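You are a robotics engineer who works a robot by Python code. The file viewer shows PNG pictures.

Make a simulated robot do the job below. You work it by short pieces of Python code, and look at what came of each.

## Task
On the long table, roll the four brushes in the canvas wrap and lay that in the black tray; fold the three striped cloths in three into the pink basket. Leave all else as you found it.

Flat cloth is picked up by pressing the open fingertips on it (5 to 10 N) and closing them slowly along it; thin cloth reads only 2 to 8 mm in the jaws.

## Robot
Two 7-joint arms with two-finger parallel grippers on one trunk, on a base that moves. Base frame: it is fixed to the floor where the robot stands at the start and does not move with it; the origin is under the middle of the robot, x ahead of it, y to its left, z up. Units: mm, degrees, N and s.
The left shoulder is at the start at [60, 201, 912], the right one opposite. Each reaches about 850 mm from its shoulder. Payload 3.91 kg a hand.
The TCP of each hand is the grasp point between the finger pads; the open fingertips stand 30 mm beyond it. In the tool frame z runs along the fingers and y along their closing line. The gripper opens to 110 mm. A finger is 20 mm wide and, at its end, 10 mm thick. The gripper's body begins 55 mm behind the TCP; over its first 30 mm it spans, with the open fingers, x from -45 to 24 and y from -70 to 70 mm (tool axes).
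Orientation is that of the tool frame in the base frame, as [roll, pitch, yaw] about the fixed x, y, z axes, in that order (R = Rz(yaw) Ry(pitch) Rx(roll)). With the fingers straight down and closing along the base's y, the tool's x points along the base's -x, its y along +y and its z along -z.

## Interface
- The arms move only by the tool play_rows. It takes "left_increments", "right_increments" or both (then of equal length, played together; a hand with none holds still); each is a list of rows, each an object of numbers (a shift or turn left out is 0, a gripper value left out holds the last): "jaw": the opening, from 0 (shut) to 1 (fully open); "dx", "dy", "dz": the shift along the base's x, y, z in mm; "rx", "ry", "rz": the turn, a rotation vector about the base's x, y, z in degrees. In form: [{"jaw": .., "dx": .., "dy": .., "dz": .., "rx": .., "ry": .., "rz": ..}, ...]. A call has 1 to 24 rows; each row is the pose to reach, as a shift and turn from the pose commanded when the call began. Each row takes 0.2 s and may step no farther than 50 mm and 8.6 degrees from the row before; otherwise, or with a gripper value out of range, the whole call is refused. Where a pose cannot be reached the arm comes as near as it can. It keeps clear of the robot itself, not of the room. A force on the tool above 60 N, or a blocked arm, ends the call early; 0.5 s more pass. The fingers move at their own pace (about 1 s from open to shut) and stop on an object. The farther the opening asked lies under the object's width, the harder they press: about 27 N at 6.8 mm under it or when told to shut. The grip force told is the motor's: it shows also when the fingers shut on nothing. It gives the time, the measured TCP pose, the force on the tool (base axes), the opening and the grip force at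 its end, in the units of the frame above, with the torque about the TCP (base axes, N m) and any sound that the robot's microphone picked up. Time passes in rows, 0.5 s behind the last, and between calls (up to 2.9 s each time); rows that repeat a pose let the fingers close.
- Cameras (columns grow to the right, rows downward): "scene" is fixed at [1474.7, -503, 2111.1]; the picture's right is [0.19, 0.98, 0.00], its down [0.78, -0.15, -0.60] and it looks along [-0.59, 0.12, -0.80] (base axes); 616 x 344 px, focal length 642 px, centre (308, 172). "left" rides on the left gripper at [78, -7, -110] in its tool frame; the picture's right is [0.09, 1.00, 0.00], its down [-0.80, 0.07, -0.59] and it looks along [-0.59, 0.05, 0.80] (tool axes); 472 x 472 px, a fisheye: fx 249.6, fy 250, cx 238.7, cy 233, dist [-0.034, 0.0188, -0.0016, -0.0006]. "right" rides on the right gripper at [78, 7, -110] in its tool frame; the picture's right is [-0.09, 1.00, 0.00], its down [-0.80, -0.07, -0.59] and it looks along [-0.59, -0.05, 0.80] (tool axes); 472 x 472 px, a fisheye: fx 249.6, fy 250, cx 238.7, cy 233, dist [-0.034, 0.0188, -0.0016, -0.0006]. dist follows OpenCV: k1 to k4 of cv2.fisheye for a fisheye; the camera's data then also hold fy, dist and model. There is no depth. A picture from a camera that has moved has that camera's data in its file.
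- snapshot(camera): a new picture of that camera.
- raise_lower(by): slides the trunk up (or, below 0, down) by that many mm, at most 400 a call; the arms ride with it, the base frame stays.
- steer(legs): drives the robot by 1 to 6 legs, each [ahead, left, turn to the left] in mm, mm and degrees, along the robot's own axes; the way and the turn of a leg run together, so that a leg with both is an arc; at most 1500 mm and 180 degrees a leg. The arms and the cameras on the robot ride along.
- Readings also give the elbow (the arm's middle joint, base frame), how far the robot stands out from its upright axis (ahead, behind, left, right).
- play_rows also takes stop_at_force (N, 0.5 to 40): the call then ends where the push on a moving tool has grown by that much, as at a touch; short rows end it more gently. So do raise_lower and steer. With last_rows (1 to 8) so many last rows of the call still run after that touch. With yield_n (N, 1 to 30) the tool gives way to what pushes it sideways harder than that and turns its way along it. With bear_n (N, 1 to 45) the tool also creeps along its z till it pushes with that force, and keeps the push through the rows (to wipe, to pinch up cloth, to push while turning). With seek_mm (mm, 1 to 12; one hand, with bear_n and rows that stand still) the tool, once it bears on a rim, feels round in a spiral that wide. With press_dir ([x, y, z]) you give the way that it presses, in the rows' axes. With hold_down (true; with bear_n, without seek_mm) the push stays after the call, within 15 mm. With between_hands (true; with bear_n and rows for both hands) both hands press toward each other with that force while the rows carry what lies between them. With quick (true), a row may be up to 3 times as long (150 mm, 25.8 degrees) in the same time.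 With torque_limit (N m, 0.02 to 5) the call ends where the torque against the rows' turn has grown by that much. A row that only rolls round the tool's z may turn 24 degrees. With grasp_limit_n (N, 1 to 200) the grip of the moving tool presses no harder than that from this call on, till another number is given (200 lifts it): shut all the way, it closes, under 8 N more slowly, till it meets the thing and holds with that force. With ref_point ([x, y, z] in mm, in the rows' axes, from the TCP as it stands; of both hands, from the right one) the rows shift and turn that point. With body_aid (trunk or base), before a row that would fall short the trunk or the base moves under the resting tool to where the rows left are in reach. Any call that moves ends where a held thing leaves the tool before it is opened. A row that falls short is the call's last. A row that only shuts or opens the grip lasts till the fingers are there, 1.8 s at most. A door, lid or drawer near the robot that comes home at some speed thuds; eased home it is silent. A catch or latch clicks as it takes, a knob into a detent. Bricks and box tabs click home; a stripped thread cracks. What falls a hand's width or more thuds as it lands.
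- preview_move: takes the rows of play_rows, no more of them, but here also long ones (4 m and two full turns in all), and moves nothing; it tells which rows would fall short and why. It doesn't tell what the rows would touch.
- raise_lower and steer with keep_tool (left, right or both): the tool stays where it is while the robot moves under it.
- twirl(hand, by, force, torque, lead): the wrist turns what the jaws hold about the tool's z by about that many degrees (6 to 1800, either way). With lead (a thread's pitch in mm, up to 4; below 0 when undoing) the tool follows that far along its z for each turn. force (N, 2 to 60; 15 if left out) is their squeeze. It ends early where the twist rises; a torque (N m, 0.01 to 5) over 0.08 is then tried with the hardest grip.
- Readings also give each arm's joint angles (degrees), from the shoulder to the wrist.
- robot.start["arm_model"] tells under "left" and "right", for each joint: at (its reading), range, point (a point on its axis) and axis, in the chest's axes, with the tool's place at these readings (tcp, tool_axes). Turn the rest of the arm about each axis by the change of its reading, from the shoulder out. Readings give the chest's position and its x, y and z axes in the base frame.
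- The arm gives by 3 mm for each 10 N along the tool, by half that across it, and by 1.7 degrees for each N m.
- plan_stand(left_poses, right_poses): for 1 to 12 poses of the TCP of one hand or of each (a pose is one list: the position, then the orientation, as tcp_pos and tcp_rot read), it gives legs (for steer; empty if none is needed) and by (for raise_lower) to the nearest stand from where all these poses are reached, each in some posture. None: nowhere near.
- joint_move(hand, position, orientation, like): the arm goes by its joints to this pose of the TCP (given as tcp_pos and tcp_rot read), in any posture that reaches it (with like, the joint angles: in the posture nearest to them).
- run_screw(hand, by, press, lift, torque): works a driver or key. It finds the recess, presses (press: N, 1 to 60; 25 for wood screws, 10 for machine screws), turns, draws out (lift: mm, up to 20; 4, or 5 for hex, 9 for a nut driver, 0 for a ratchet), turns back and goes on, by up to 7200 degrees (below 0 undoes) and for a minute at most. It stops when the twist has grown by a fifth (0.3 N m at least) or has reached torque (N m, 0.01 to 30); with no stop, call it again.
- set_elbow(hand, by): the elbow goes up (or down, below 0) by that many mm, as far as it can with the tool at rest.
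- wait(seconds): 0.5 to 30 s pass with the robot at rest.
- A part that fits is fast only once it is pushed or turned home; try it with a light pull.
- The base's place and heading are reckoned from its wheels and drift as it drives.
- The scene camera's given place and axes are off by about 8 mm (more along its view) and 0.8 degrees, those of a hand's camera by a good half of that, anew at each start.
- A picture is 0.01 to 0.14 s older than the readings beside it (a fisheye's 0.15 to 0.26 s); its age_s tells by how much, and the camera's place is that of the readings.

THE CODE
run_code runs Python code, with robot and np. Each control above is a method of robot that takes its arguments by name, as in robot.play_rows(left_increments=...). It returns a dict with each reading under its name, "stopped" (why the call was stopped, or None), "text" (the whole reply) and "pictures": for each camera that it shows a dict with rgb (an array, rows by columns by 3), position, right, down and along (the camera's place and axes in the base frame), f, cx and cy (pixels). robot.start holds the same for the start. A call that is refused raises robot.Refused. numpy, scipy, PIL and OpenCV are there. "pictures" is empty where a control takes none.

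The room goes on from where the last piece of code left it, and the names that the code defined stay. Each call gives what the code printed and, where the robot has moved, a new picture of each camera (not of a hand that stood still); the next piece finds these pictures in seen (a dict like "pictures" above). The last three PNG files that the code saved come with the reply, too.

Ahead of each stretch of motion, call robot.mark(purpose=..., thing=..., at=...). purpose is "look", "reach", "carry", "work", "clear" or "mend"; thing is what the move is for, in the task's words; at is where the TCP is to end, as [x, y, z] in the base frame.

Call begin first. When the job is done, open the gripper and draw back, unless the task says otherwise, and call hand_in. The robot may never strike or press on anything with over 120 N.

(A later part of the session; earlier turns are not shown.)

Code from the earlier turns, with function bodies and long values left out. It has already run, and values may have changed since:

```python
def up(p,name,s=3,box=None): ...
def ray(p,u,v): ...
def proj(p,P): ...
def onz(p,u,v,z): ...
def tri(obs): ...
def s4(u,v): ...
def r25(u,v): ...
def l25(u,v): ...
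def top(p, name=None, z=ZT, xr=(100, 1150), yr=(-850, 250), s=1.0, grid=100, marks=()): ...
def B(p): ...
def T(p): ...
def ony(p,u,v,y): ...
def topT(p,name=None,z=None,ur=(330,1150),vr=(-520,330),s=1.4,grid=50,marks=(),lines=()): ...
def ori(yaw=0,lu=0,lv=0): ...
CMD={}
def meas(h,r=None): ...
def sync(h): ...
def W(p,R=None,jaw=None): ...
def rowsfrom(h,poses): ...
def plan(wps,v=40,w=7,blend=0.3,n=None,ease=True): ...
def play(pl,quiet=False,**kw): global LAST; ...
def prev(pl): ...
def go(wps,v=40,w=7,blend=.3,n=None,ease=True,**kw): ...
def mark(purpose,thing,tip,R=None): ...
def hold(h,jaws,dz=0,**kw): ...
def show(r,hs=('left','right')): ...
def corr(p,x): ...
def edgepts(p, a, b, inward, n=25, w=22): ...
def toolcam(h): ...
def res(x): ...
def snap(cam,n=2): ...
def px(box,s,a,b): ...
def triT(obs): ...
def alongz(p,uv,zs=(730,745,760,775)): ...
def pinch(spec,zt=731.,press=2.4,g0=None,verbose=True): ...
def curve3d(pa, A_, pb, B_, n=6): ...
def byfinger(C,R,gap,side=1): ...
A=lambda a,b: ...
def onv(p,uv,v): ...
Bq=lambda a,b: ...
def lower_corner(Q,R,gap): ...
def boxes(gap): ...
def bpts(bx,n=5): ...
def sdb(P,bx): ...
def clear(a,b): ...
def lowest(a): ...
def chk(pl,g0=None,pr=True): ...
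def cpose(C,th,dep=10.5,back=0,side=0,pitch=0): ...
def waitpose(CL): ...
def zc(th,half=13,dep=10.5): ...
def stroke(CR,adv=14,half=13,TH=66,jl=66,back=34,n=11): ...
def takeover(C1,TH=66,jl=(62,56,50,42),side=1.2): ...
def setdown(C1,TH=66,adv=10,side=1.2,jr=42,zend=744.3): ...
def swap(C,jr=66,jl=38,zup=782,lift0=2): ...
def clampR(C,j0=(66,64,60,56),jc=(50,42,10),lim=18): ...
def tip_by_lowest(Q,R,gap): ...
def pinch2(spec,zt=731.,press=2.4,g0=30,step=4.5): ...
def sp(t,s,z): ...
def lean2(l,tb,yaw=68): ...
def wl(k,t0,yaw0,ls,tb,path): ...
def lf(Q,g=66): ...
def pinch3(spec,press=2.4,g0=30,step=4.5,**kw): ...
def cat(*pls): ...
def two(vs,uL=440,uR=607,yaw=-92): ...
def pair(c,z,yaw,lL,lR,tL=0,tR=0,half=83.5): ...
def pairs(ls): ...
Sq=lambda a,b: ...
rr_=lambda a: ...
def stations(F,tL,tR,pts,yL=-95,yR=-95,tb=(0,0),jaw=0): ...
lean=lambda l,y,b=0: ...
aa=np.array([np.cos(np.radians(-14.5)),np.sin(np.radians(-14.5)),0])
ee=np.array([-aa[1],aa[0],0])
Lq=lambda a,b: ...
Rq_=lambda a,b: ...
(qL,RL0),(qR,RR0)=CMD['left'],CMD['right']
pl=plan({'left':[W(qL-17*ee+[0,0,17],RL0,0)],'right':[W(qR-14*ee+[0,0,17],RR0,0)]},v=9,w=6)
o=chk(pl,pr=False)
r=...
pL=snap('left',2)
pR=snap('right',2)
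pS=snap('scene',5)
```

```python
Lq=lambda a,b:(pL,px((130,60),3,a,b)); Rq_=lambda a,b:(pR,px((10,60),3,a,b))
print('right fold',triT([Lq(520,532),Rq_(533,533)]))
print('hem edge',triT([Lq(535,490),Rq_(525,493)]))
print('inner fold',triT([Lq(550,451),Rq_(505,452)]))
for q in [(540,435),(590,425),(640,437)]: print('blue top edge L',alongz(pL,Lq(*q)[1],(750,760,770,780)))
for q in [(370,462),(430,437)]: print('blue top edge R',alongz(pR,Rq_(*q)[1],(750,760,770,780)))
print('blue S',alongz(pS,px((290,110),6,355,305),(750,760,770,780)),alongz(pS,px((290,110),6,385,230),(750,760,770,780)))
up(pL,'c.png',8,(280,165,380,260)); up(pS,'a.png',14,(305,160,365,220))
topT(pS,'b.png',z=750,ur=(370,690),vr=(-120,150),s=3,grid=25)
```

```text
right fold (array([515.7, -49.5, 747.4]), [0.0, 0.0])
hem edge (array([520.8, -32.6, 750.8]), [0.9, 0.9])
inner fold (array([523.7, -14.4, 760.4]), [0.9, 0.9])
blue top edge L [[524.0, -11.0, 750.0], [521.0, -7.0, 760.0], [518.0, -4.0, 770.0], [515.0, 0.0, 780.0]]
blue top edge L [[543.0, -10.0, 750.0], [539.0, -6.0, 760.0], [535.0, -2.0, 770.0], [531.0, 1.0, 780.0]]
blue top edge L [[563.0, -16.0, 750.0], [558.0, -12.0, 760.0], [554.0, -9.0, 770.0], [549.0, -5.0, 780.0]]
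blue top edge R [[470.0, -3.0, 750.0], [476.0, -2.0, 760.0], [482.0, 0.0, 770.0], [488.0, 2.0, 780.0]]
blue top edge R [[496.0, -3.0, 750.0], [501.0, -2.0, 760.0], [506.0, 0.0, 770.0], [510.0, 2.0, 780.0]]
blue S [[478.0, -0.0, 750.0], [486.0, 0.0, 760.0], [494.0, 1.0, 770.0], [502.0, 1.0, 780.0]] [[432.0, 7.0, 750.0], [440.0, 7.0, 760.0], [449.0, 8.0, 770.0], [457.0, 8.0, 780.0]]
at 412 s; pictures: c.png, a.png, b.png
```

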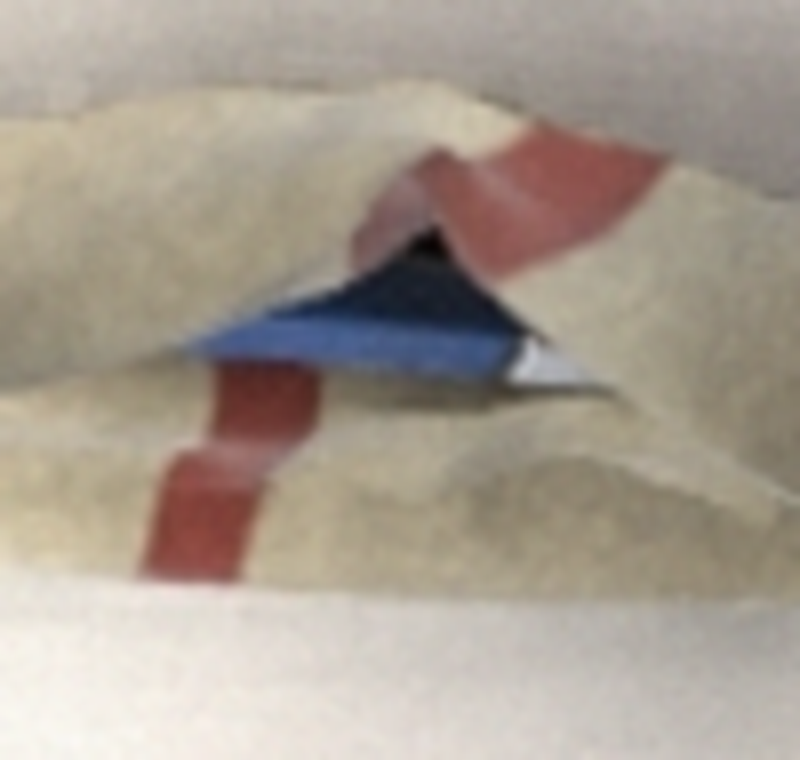

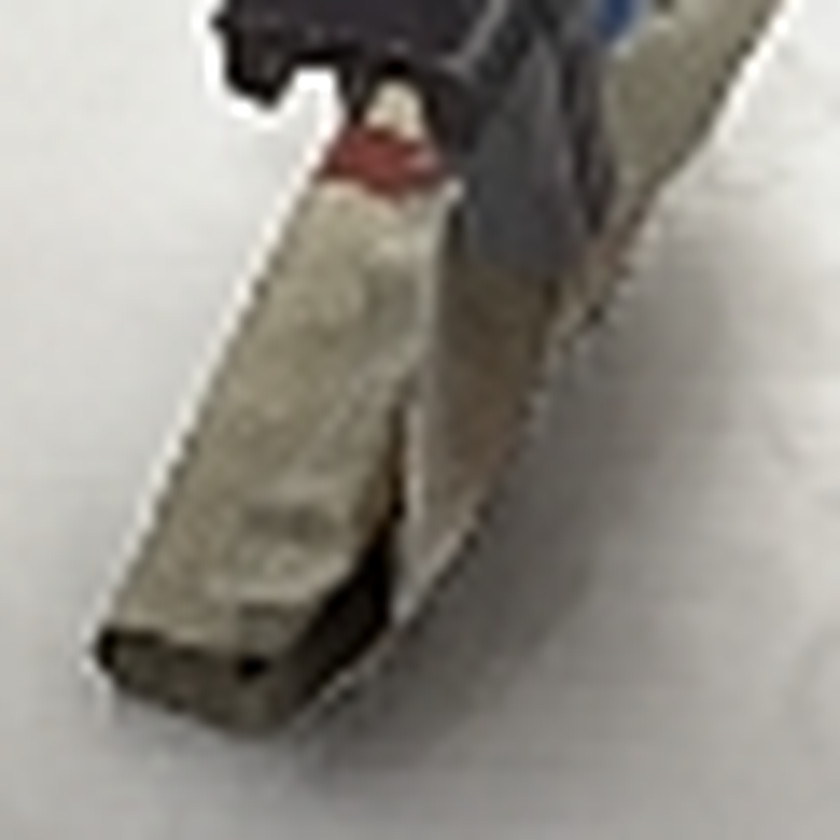

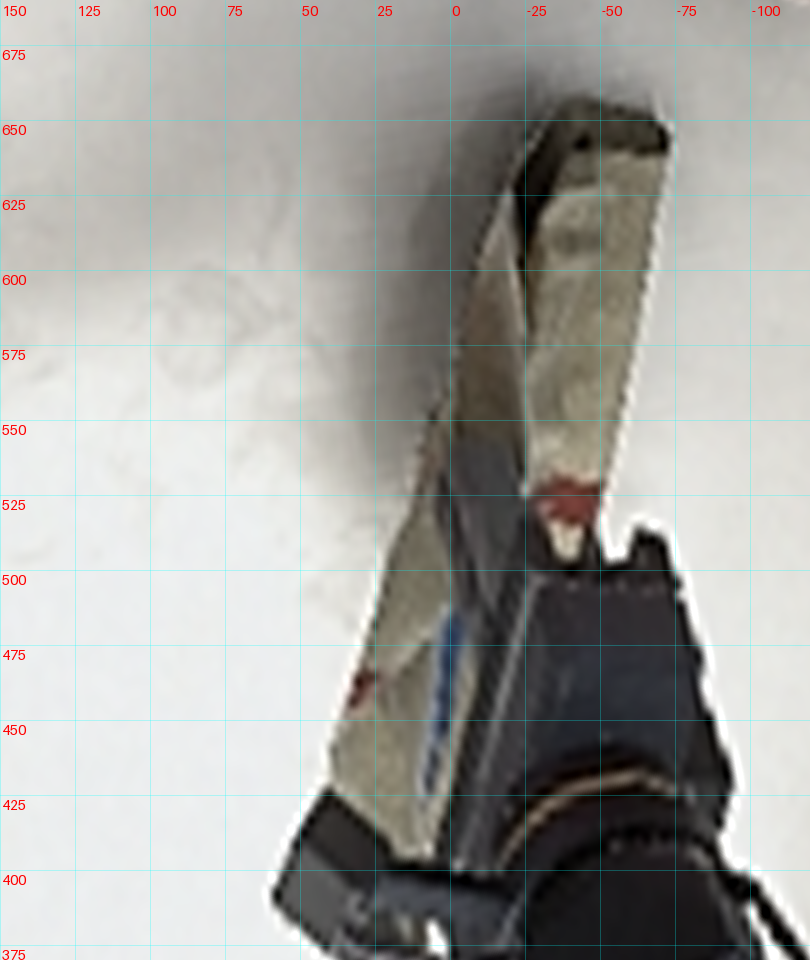

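```python
sync('left'); sync('right')
(qL,RL0),(qR,RR0)=CMD['left'],CMD['right']
pl=plan({'left':[W(qL-4*ee+[0,0,14],RL0,0)],'right':[W(qR-1*ee+[0,0,17],RR0,0)]},v=12,w=6,n=3)
r=prev(pl); o=chk(pl,pr=False); print(o.min(0))
if 'every row' in r['text'] and o[:,0].min()>5: r=play(pl)
pL=snap('left',2);pR=snap('right',2);pS=snap('scene',8)
up(pR,'a.png',3,(10,60,340,280)); up(pL,'c.png',3,(130,60,460,280)); up(pS,'s.png',9,(290,130,400,230))
```

```text
preview 3 rows: every row is in reach
[ 30.07866076 836.96295233 830.80591314]
L tip [441.9  26.5 848.2] lean [ -3.2 -11.7] F [ 0.7 -0.2 -0.7] gap 1.9 g 26.2 j [-27, 61, 46, 72, -58, 92, -46]
R tip [589.   -3.1 844.6] lean [ -3.2 -11.6] F [-0.3 -0.1 -0.8] gap 1.9 g 26.7 j [19, 33, 30, 83, -30, 64, 142]
at 413 s; pictures: scene, right, left, a.png, c.png, s.png
```

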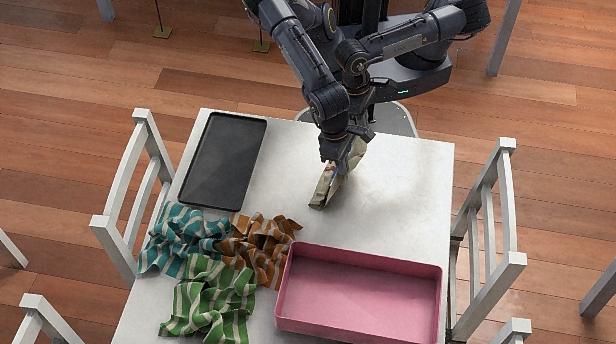

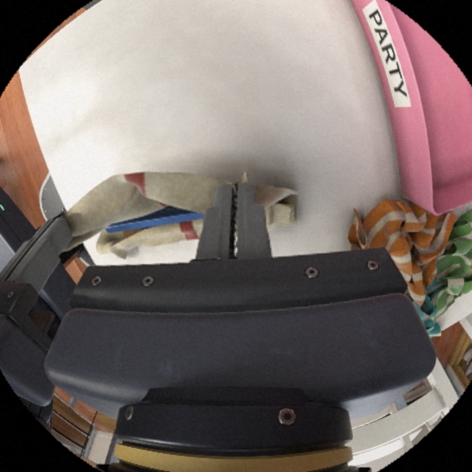

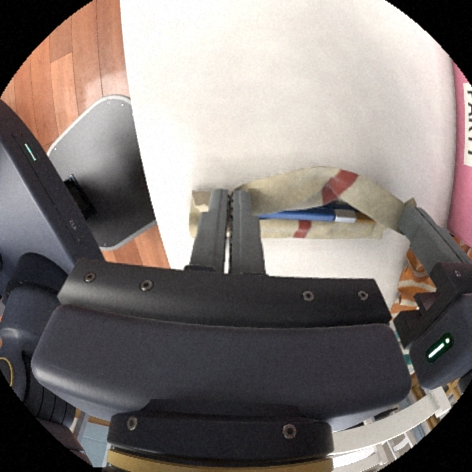

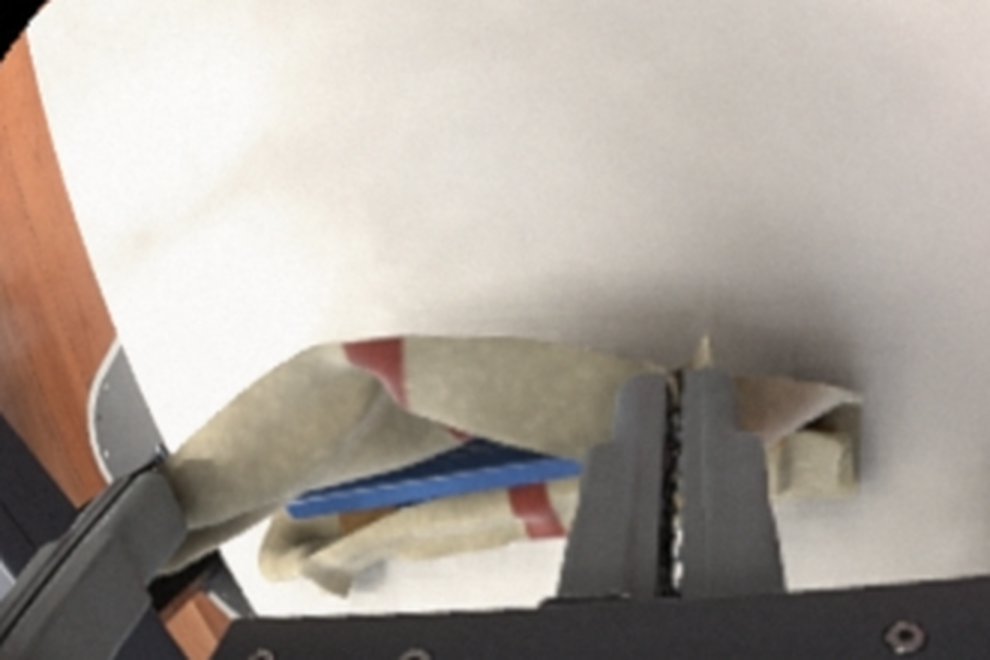

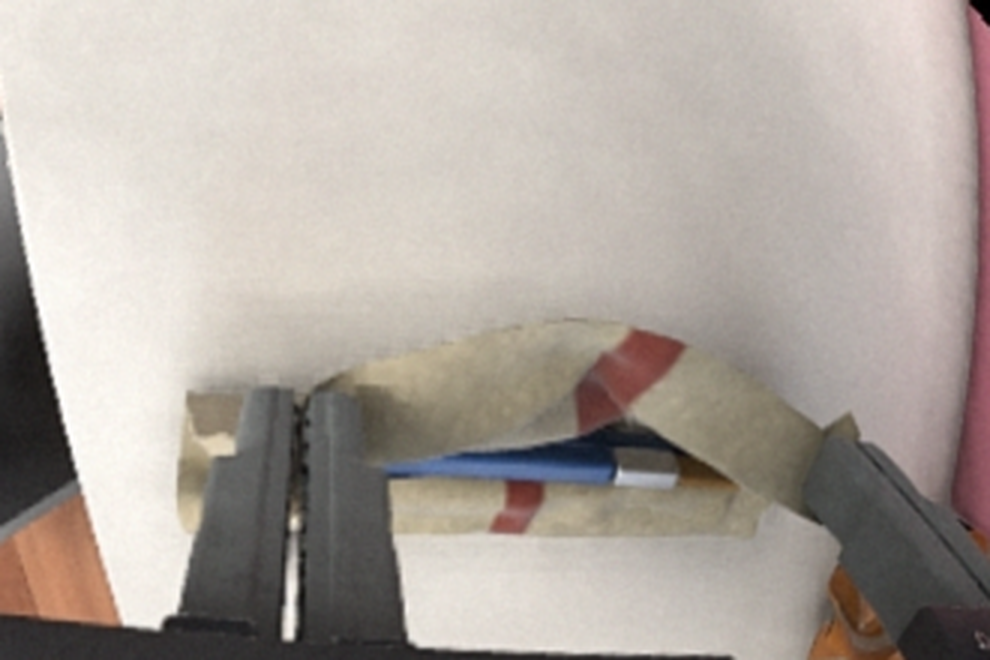

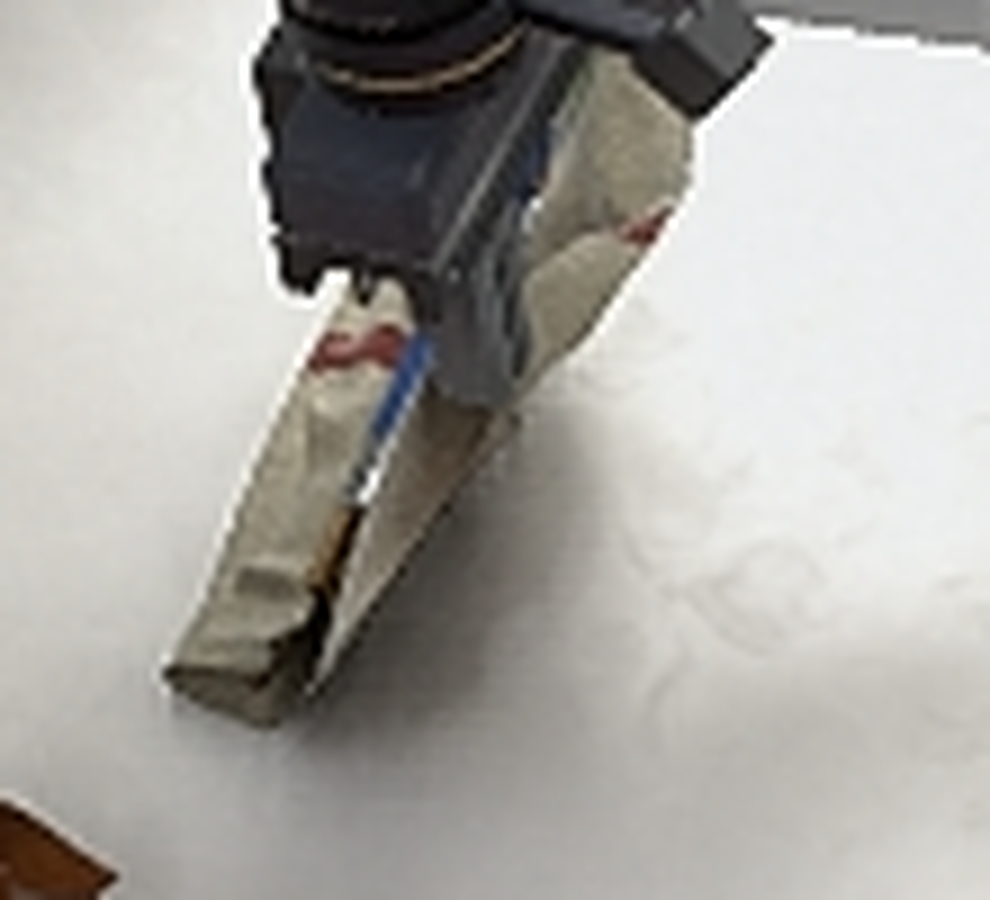

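```python
Lq=lambda a,b:(pL,px((130,60),3,a,b)); Rq_=lambda a,b:(pR,px((10,60),3,a,b)); Sq=lambda a,b:(pS,px((290,130),9,a,b))
print('right fold',triT([Lq(508,532),Rq_(546,537)]))
print('inner fold',triT([Lq(527,482),Rq_(528,486)]))
print('hem',triT([Lq(520,511),Rq_(535,515)]))
print('ferrule start',triT([Lq(616,474),Sq(372,445)]),'end',triT([Lq(677,480),Sq(352,505)]))
print('blue near end',alongz(pR,Rq_(290,510)[1],(750,760,770,780)))
up(pL,'c.png',8,(260,165,390,260)); up(pR,'a.png',8,(85,180,215,270))
topT(pS,'b.png',z=750,ur=(370,690),vr=(-120,150),s=3,grid=25)
```

```text
right fold (array([513.3, -58.7, 748.7]), [0.3, 0.3])
inner fold (array([518.7, -34.3, 758.7]), [0.4, 0.4])
hem (array([516.1, -46.1, 757.4]), [0.2, 0.2])
ferrule start (array([555.2, -36.5, 757.5]), [0.5, 0.5]) end (array([580.3, -39.3, 761.8]), [0.6, 0.6])
blue near end [[414.0, -12.0, 750.0], [421.0, -10.0, 760.0], [429.0, -8.0, 770.0], [437.0, -6.0, 780.0]]
at 413 s; pictures: c.png, a.png, b.png
```

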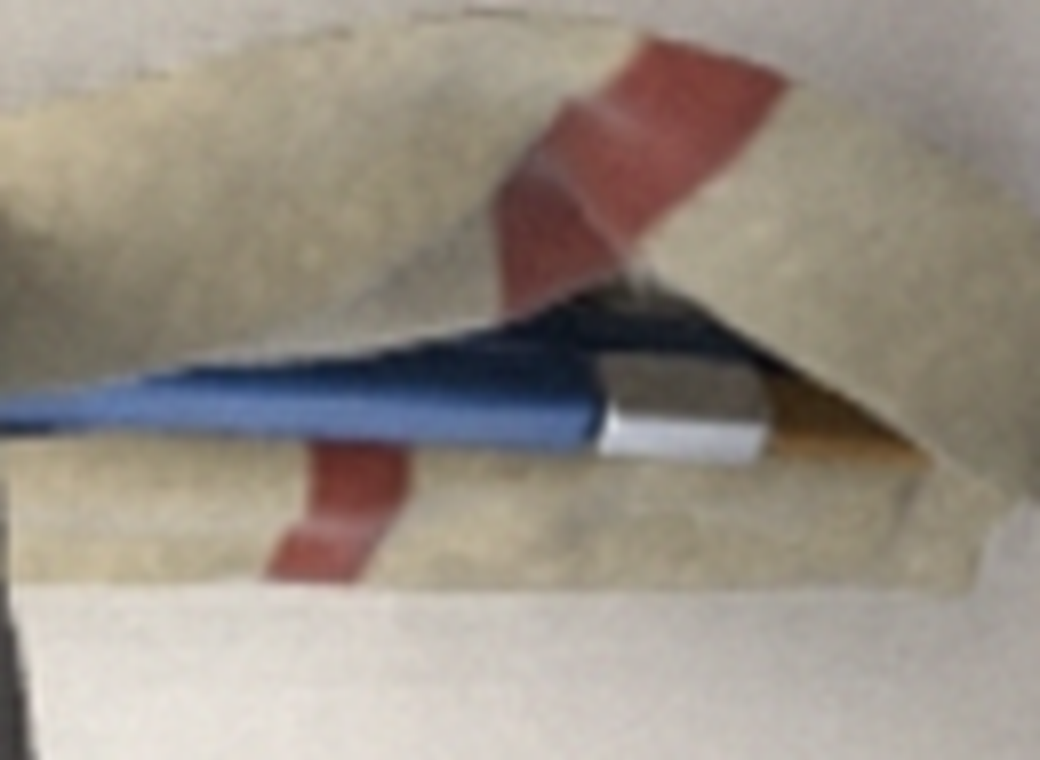

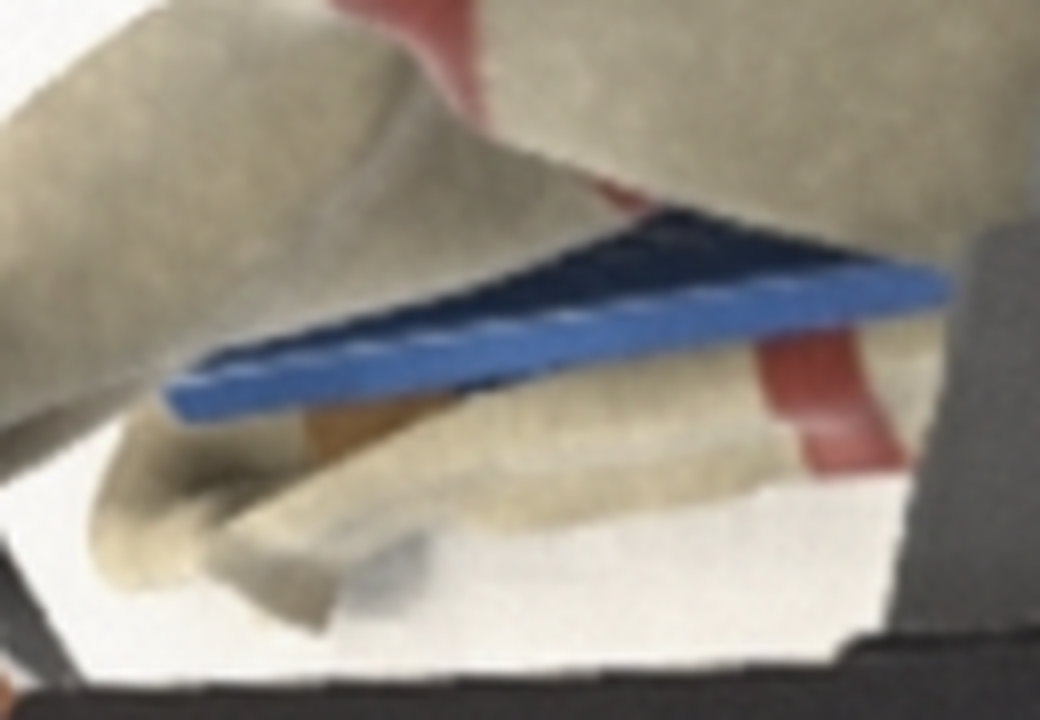

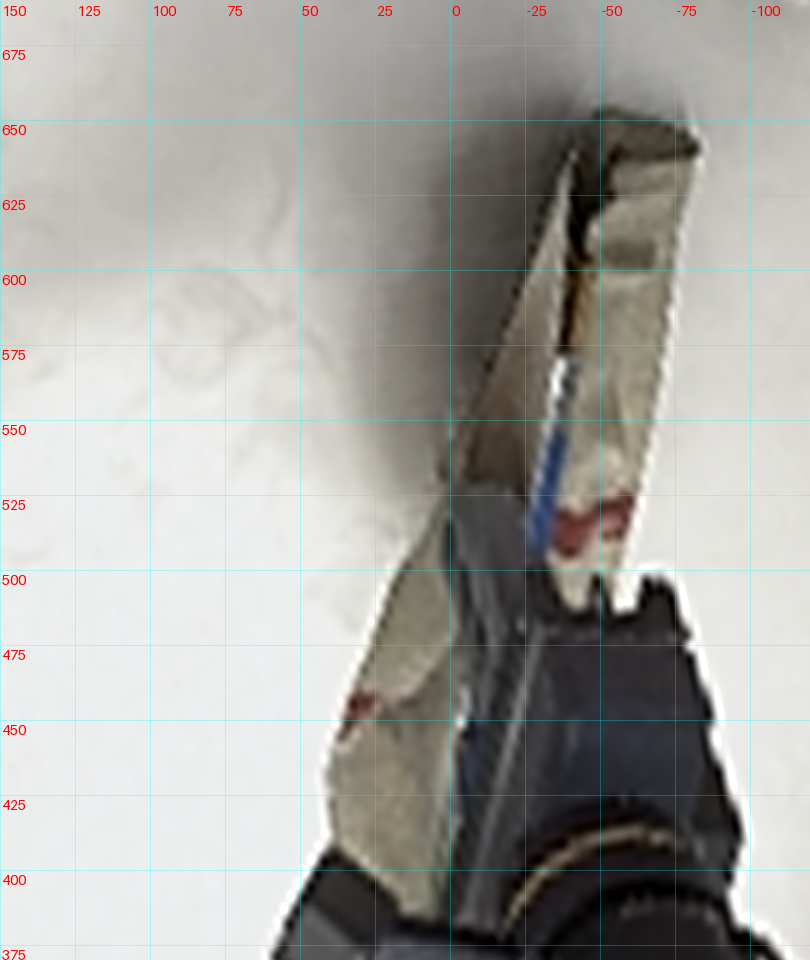

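```python
sync('left'); sync('right')
aa=np.array([np.cos(np.radians(-12)),np.sin(np.radians(-12)),0]); ee=np.array([-aa[1],aa[0],0])
(qL,RL0),(qR,RR0)=CMD['left'],CMD['right']
eL=np.array([467,123,736.]); eR=np.array([615,86,736.])
def arc(q,e,R0,y):
    out=[]
    for fs,fz,l in ((.40,.83,-8),(.74,.54,-3),(.94,.22,1),(1,0,2)):
        p=q+(e-q)*fs; p[2]=e[2]+(q[2]-e[2])*fz; out.append(W(p,lean(l,y),0))
    return out
pl=plan({'left':arc(qL,eL,RL0,-100),'right':arc(qR,eR,RR0,-104)},v=17,w=6,blend=.25)
r=prev(pl); o=chk(pl,pr=False); print(o.min(0))
mark('mend','canvas wrap',eL,ori(-100))
if 'every row' in r['text'] and o[:,0].min()>5:
    r=play(pl)
    (pL0,RL0),(pR0,RR0)=CMD['left'],CMD['right']
    r=play({'left':[(pL0-8*aa+[0,0,-1],RL0,22)],'right':[(pR0+8*aa+[0,0,-1],RR0,22)]},quiet=True)
    Rv=lean(-8,-102)
    pl=plan({'left':[W(pL0-9*aa+[0,0,26],RL0,22),W([452,50,798],lean(-2,-101),8),W([438,-45,798],Rv,0)],
             'right':[W(pR0+9*aa+[0,0,26],RR0,22),W([606,15,798],lean(-2,-103),8),W([590,-78,798],Rv,0)]},v=32,w=7,blend=.3)
    r=prev(pl); o=chk(pl,pr=False); print(o.min(0))
    if 'every row' in r['text'] and o[:,0].min()>5: r=play(pl)
pL=snap('left',3);pR=snap('right',3);pS=snap('scene',6)
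up(pR,'a.png',3,(10,40,340,280)); up(pL,'c.png',3,(130,40,460,280)); up(pS,'s.png',6,(270,110,420,240))
```

```text
preview 11 rows: every row is in reach
[ 29.18665655 735.63788081 735.63788081]
L tip [466.  122.8 736.4] lean [0.6 1.7] F [-0.2 -0.1  0. ] gap 1.9 g 26.6 j [-5, 64, 46, 81, -59, 73, -54]
R tip [615.1  86.6 736.2] lean [0.3 1.6] F [-0.2 -0.4 -0.2] gap 1.9 g 27.2 j [2, 58, 21, 64, -41, 71, 153]
preview 9 rows: every row is in reach
[ 35.53952111 749.31798475 749.31798475]
L tip [437.3 -45.6 798.5] lean [-1.4 -7.8] F [ 0.6 -0.1 -0.3] gap 0.0 g 21.2 j [-33, 70, 46, 67, -58, 88, -40]
R tip [590.1 -78.1 798.1] lean [-1.8 -7.9] F [-0.3  0.1 -0.3] gap 0.0 g 20.9 j [27, 32, 28, 87, -32, 61, 133]
at 419 s; pictures: scene, right, left, a.png, c.png, s.png
```

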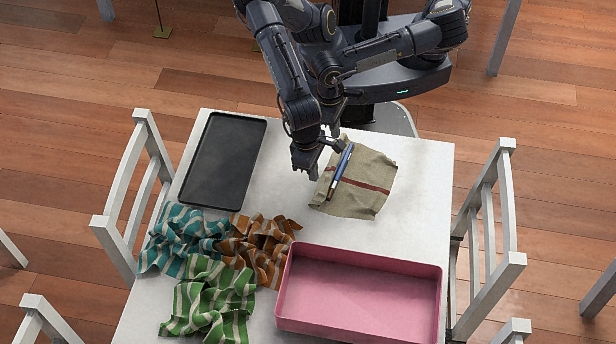

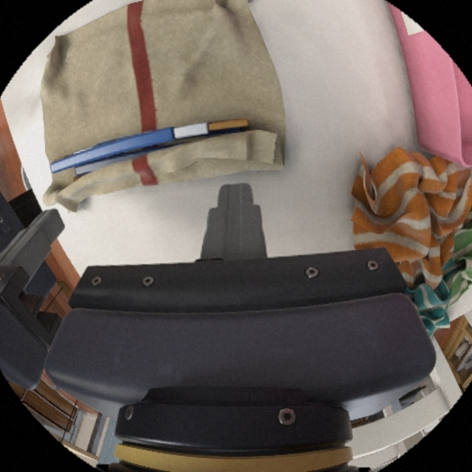

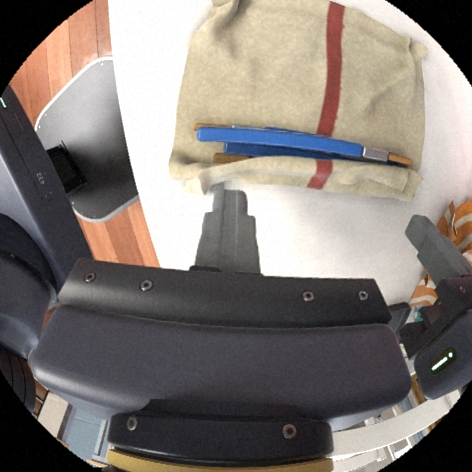

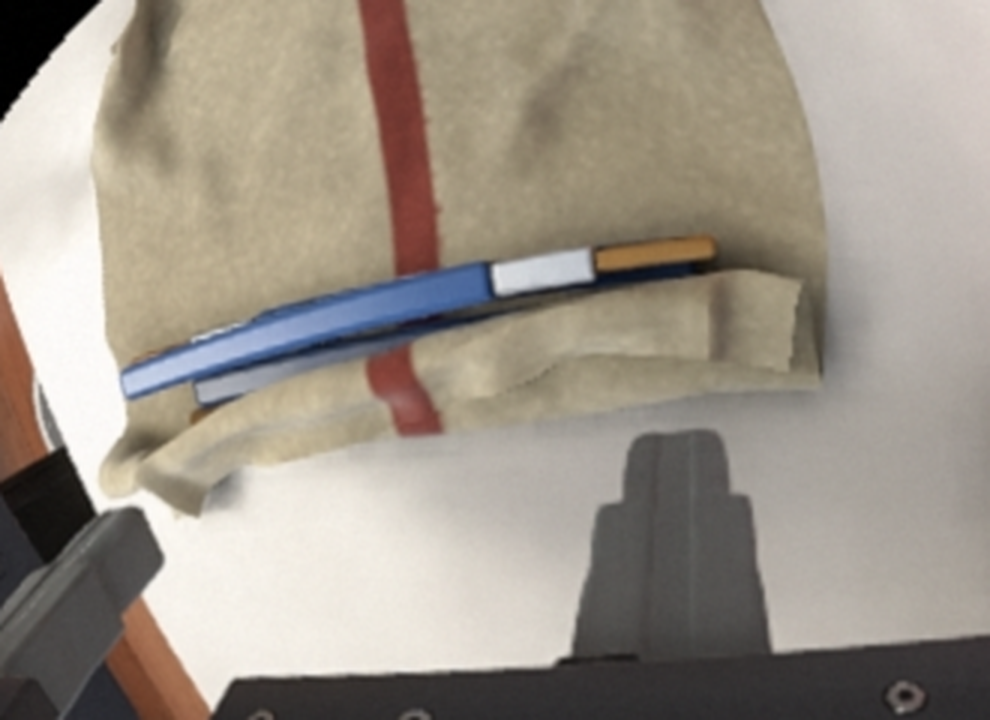

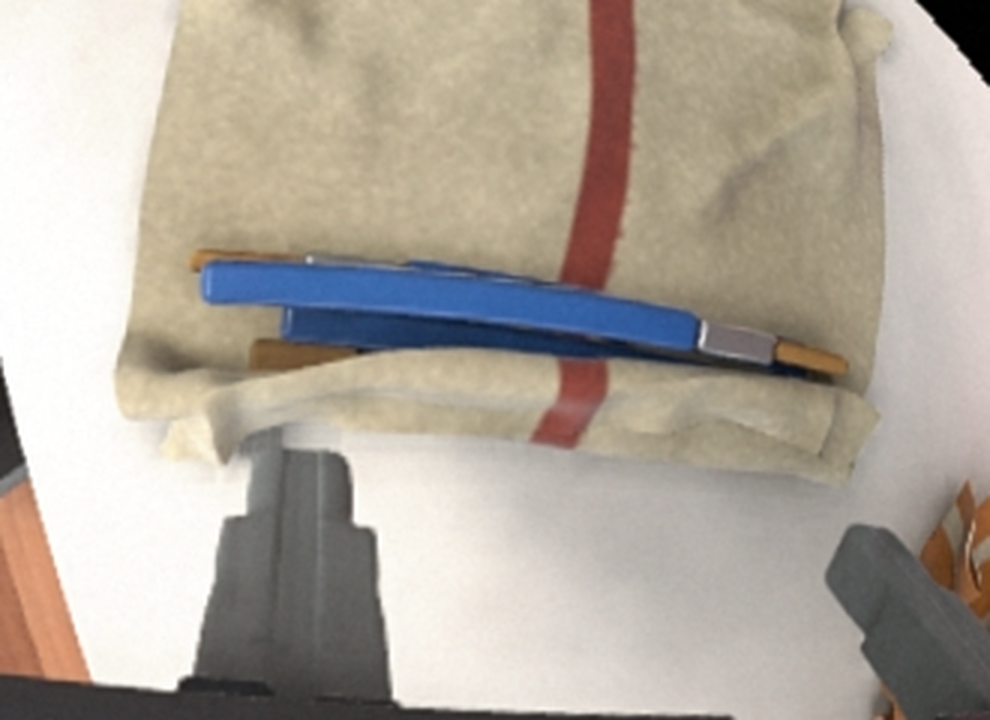

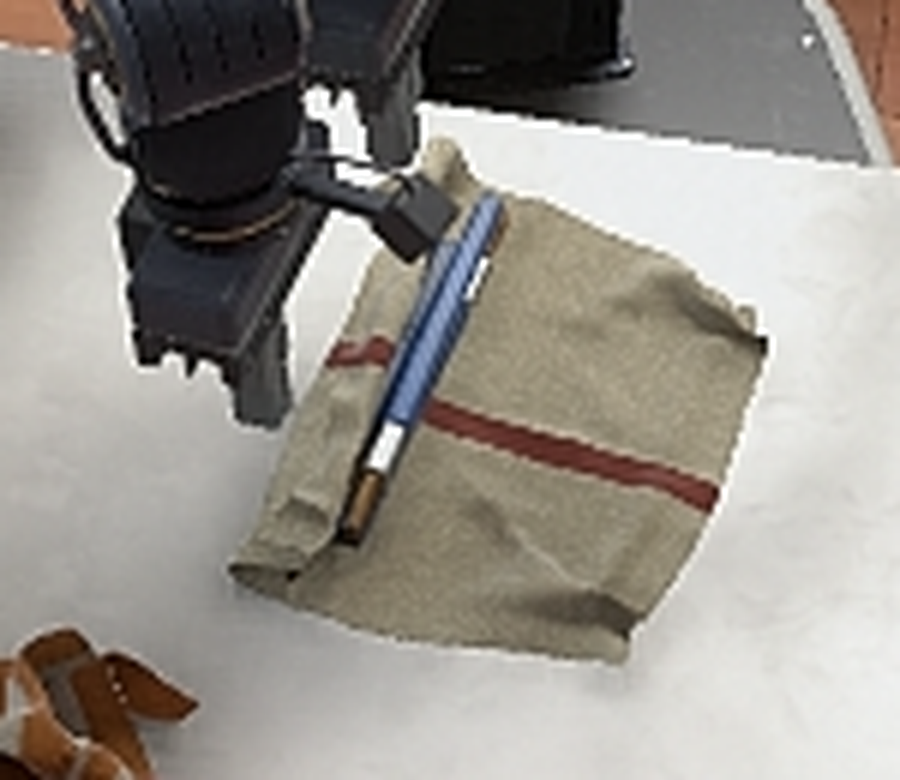

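```python
Lq=lambda a,b:(pL,px((130,40),3,a,b)); Rq_=lambda a,b:(pR,px((10,40),3,a,b)); Sq=lambda a,b:(pS,px((270,110),6,a,b))
for n,o in dict(rightfold=[Lq(552,445),Rq_(420,434)],hemedge=[Lq(575,415),Rq_(405,408)],innerfold=[Lq(584,361),Rq_(388,350)],
  topblue_near_L=[Lq(203,264),Rq_(121,373)],topblue_near_R=[Lq(205,301),Rq_(127,397)],ferr_L=[Lq(703,322),Rq_(492,264)],ferr_R=[Lq(701,352),Rq_(497,293)],ferr2=[Lq(777,340),Rq_(593,250)],bristle=[Lq(846,363),Rq_(714,245)],
  mid_end=[Lq(283,336),Rq_(198,404)],finN=[Lq(228,462),Rq_(197,517)],finF=[Lq(822,452),Rq_(708,360)],cornerF=[Lq(880,416),Rq_(803,282)],cornerF2=[Lq(858,468),Rq_(790,368)],foldF=[Lq(848,484),Rq_(822,386)]).items(): print(n,triT(o))
topT(pL,'a.png',z=748,ur=(370,690),vr=(-120,150),s=3,grid=25)
topT(pR,'b.png',z=748,ur=(370,690),vr=(-120,150),s=3,grid=25)
topT(pS,'c.png',z=735,ur=(370,690),vr=(-120,150),s=3,grid=25)
```

```text
rightfold (array([512.3, -61.6, 745.1]), [0.5, 0.5])
hemedge (array([516. , -50.3, 755.2]), [1.5, 1.5])
innerfold (array([518.3, -33.4, 756.7]), [0.7, 0.7])
topblue_near_L (array([418.6,   1.5, 754.5]), [0.9, 0.9])
topblue_near_R (array([418.1,  -7.7, 756. ]), [0.2, 0.2])
ferr_L (array([555.2, -22.3, 758. ]), [0.7, 0.7])
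ferr_R (array([554.3, -30.5, 759.5]), [0.3, 0.3])
ferr2 (array([581.7, -27.6, 758.8]), [1.1, 1.1])
bristle (array([611.2, -35. , 758.3]), [1.7, 1.7])
mid_end (array([436.3, -22.2, 742.9]), [0.3, 0.3])
finN (array([415.7, -57.4, 745.7]), [0.8, 0.8])
finF (array([601.3, -63. , 763.4]), [1.6, 1.6])
cornerF (array([630.2, -51.6, 758.6]), [0.5, 0.5])
cornerF2 (array([621.1, -70.8, 760.9]), [2.1, 2.1])
foldF (array([629.4, -81.9, 747.6]), [1.5, 1.5])
at 419 s; pictures: a.png, b.png, c.png
```

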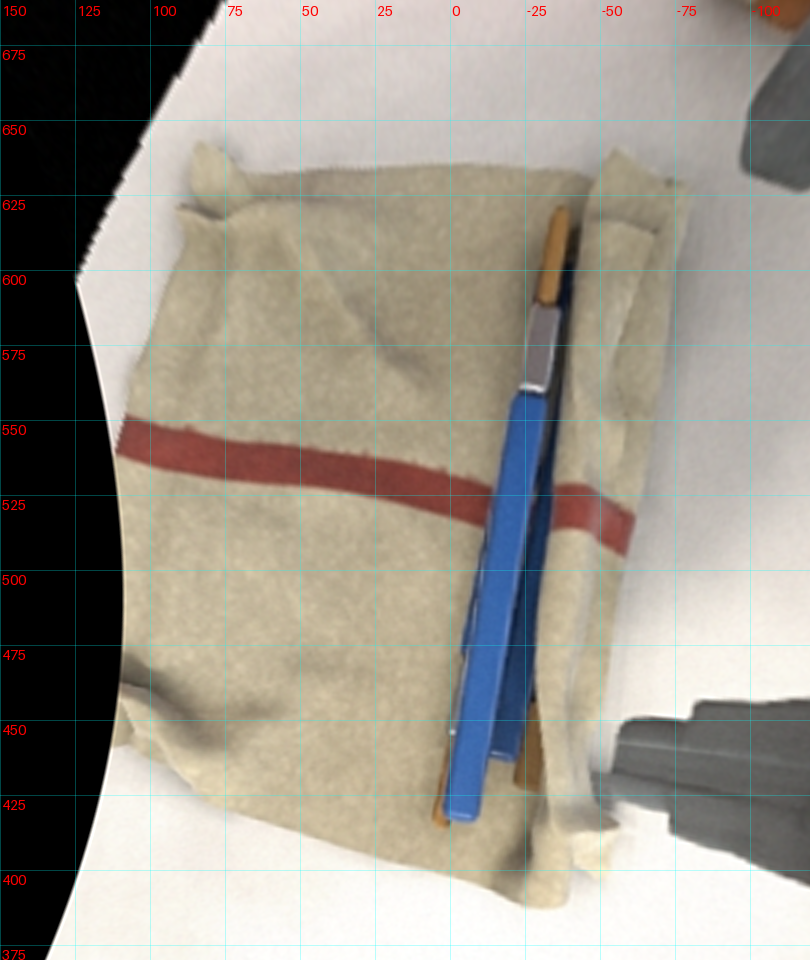

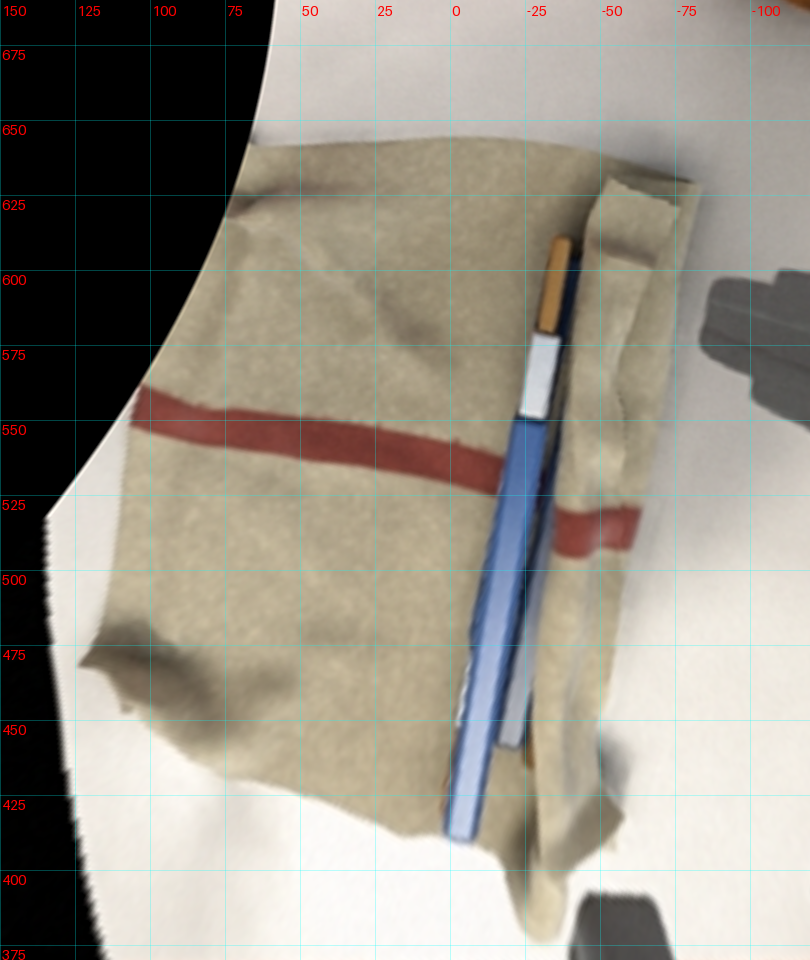

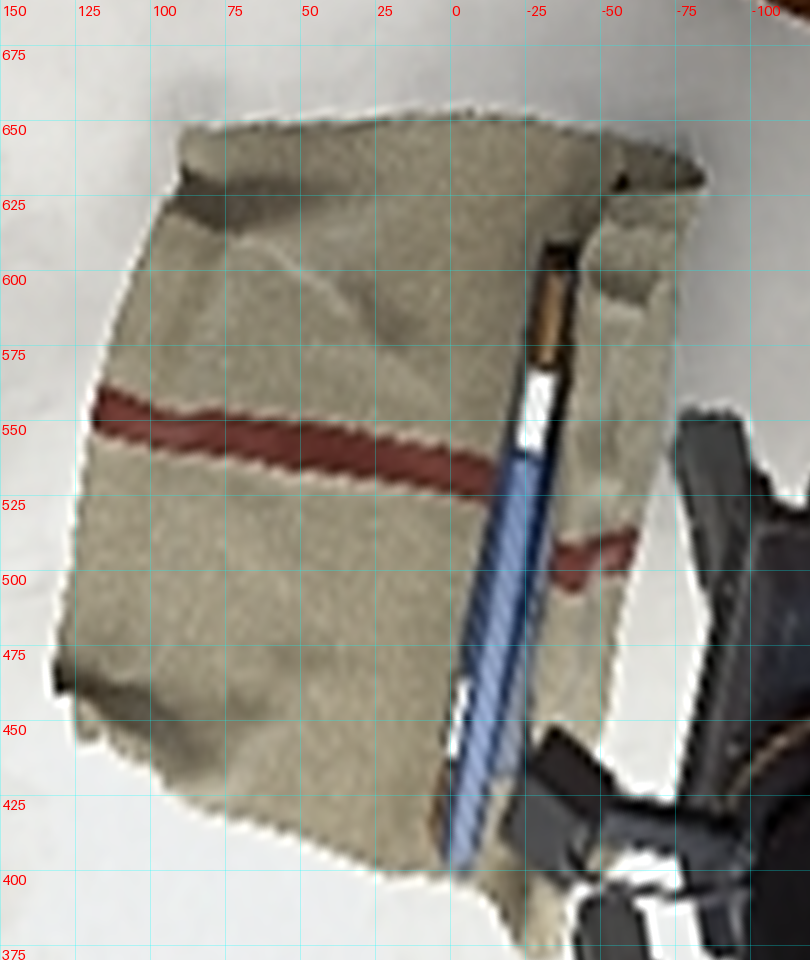

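```python
up(pL,'c.png',7,(165,135,315,215)); up(pR,'a.png',9,(35,140,165,225))
for q in [(230,440),(300,415),(380,405),(460,408),(520,412)]: print('L',q,alongz(pL,Lq(*q)[1],(740,746,752,758)))
for q in [(215,470),(260,445),(310,425),(360,410)]: print('R',q,alongz(pR,Rq_(*q)[1],(740,746,752,758)))
```

```text
L (230, 440) [[417.0, -52.0, 740.0], [418.0, -50.0, 746.0], [419.0, -48.0, 752.0], [419.0, -46.0, 758.0]]
L (300, 415) [[438.0, -47.0, 740.0], [439.0, -45.0, 746.0], [439.0, -43.0, 752.0], [439.0, -41.0, 758.0]]
L (380, 405) [[462.0, -46.0, 740.0], [461.0, -44.0, 746.0], [461.0, -43.0, 752.0], [461.0, -41.0, 758.0]]
L (460, 408) [[485.0, -49.0, 740.0], [484.0, -47.0, 746.0], [483.0, -45.0, 752.0], [482.0, -44.0, 758.0]]
L (520, 412) [[504.0, -52.0, 740.0], [502.0, -50.0, 746.0], [501.0, -48.0, 752.0], [499.0, -46.0, 758.0]]
R (215, 470) [[428.0, -46.0, 740.0], [433.0, -46.0, 746.0], [439.0, -45.0, 752.0], [444.0, -45.0, 758.0]]
R (260, 445) [[452.0, -45.0, 740.0], [456.0, -45.0, 746.0], [461.0, -44.0, 752.0], [465.0, -44.0, 758.0]]
R (310, 425) [[474.0, -47.0, 740.0], [478.0, -46.0, 746.0], [482.0, -45.0, 752.0], [485.0, -45.0, 758.0]]
R (360, 410) [[493.0, -49.0, 740.0], [497.0, -48.0, 746.0], [500.0, -47.0, 752.0], [503.0, -47.0, 758.0]]
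at 419 s; pictures: c.png, a.png
```

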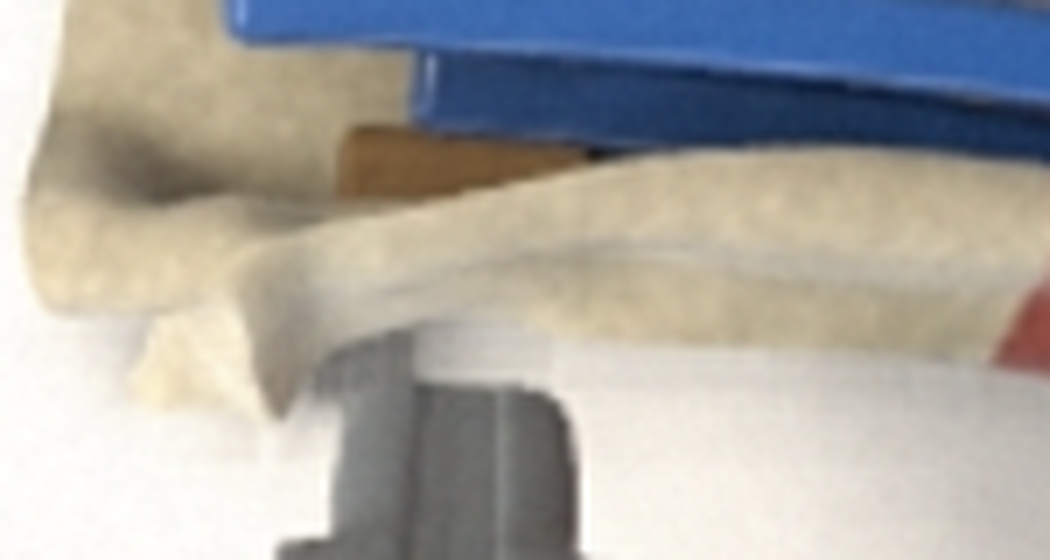

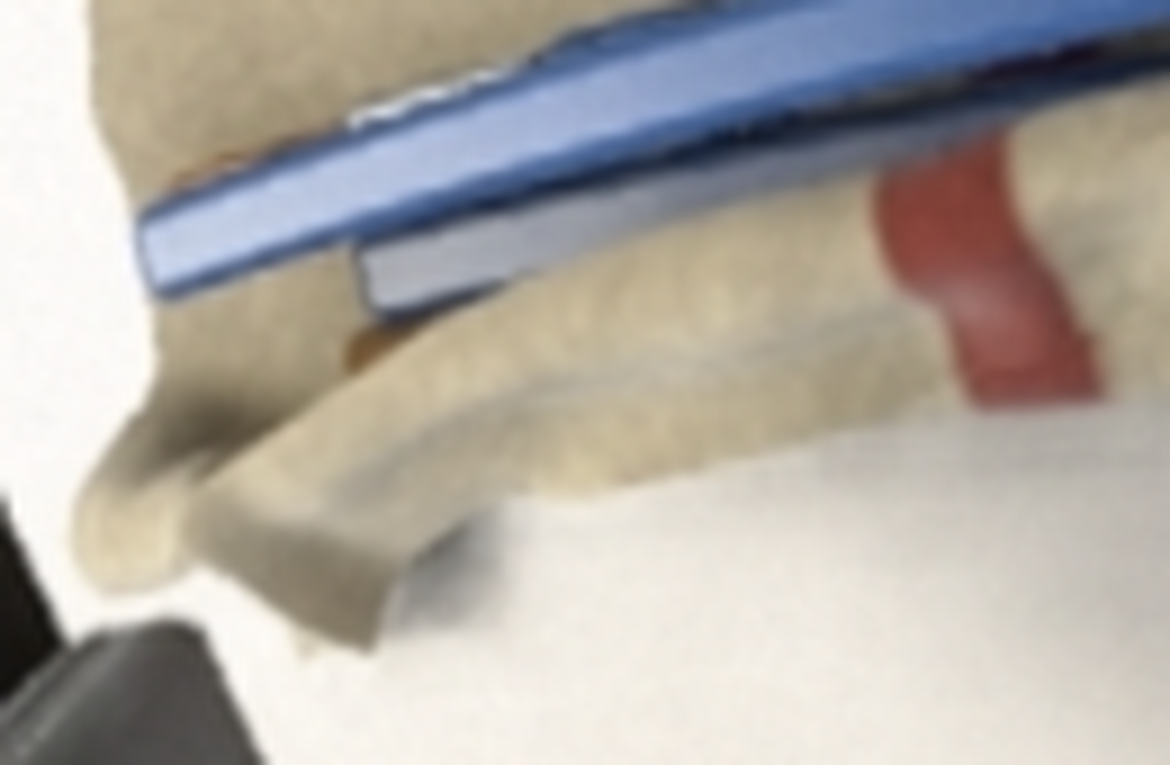

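```python
sync('left'); sync('right')
aa=np.array([np.cos(np.radians(-9.7)),np.sin(np.radians(-9.7)),0]); ee=np.array([-aa[1],aa[0],0])
def lead(u0,v0,pts,y=-100):
    o=[]
    for v,z,l in pts:
        R=lean(l,y); p=np.array([u0,v0,0.])+(v-v0)/ee[1]*ee+[0,0,z]
        o.append(W(p-R.apply([10,0,0]),R,0))
    return o
print(lean(-20,-100).apply([10,0,0]))
wl=lead(446,-45,[(-66,765,-20),(-62,741,-24),(-45,741.5,-24),(-41,751,-22),(-33,759.5,-15),(-18,762.5,-6),(6,762,0)])
wr=lead(584,-60,[(-84,770,-16),(-80,752,-20),(-66,754,-20),(-55,758,-17),(-44,762.5,-10),(-33,764.5,-3),(-14,764,0)])
pa=plan({'left':wl[:2],'right':wr[:2]},v=18,w=6,blend=.1)
o=chk(pa,pr=False); print(o.min(0)); r=prev(pa)
if 'every row' in r['text'] and o[:,0].min()>4:
    mark('work','canvas wrap',wr[-1][0],wr[-1][1])
    sv=dict(CMD)
    for h in pa: CMD[h]=pa[h][-1][:2]
    pb=plan({'left':wl[2:],'right':wr[2:]},v=9,w=5,blend=.15)
    CMD.update(sv)
    pl=cat(pa,pb); o=chk(pl,pr=False); print(o.min(0),len(pl['left'])); r=prev(pl)
    if 'every row' in r['text'] and o[:,0].min()>4: r=play(pl)
pL=snap('left',2);pR=snap('right',2);pS=snap('scene',6)
up(pR,'a.png',3,(10,40,340,280)); up(pL,'c.png',3,(130,40,460,280)); up(pS,'s.png',6,(270,110,420,240))
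```

```text
[1.63487164 9.25363375 3.42015455]
[ 18.4566339  732.84408206 745.14178285]
preview 6 rows: every row is in reach
[ 18.42570974 732.84408206 745.14178285] 17
preview 17 rows: every row is in reach
L tip [453.1  -3.4 762.3] lean [0.1 0.2] F [-0.2 -0.2 -0.1] gap 0.0 g 21.5 j [-21, 70, 46, 74, -58, 78, -43]
R tip [589.9 -23.7 764.3] lean [ 0.1 -0.1] F [ 0.3 -0.2 -0.3] gap 0.0 g 21.2 j [14, 41, 21, 83, -38, 65, 143]
at 422 s; pictures: scene, right, left, a.png, c.png, s.png
```

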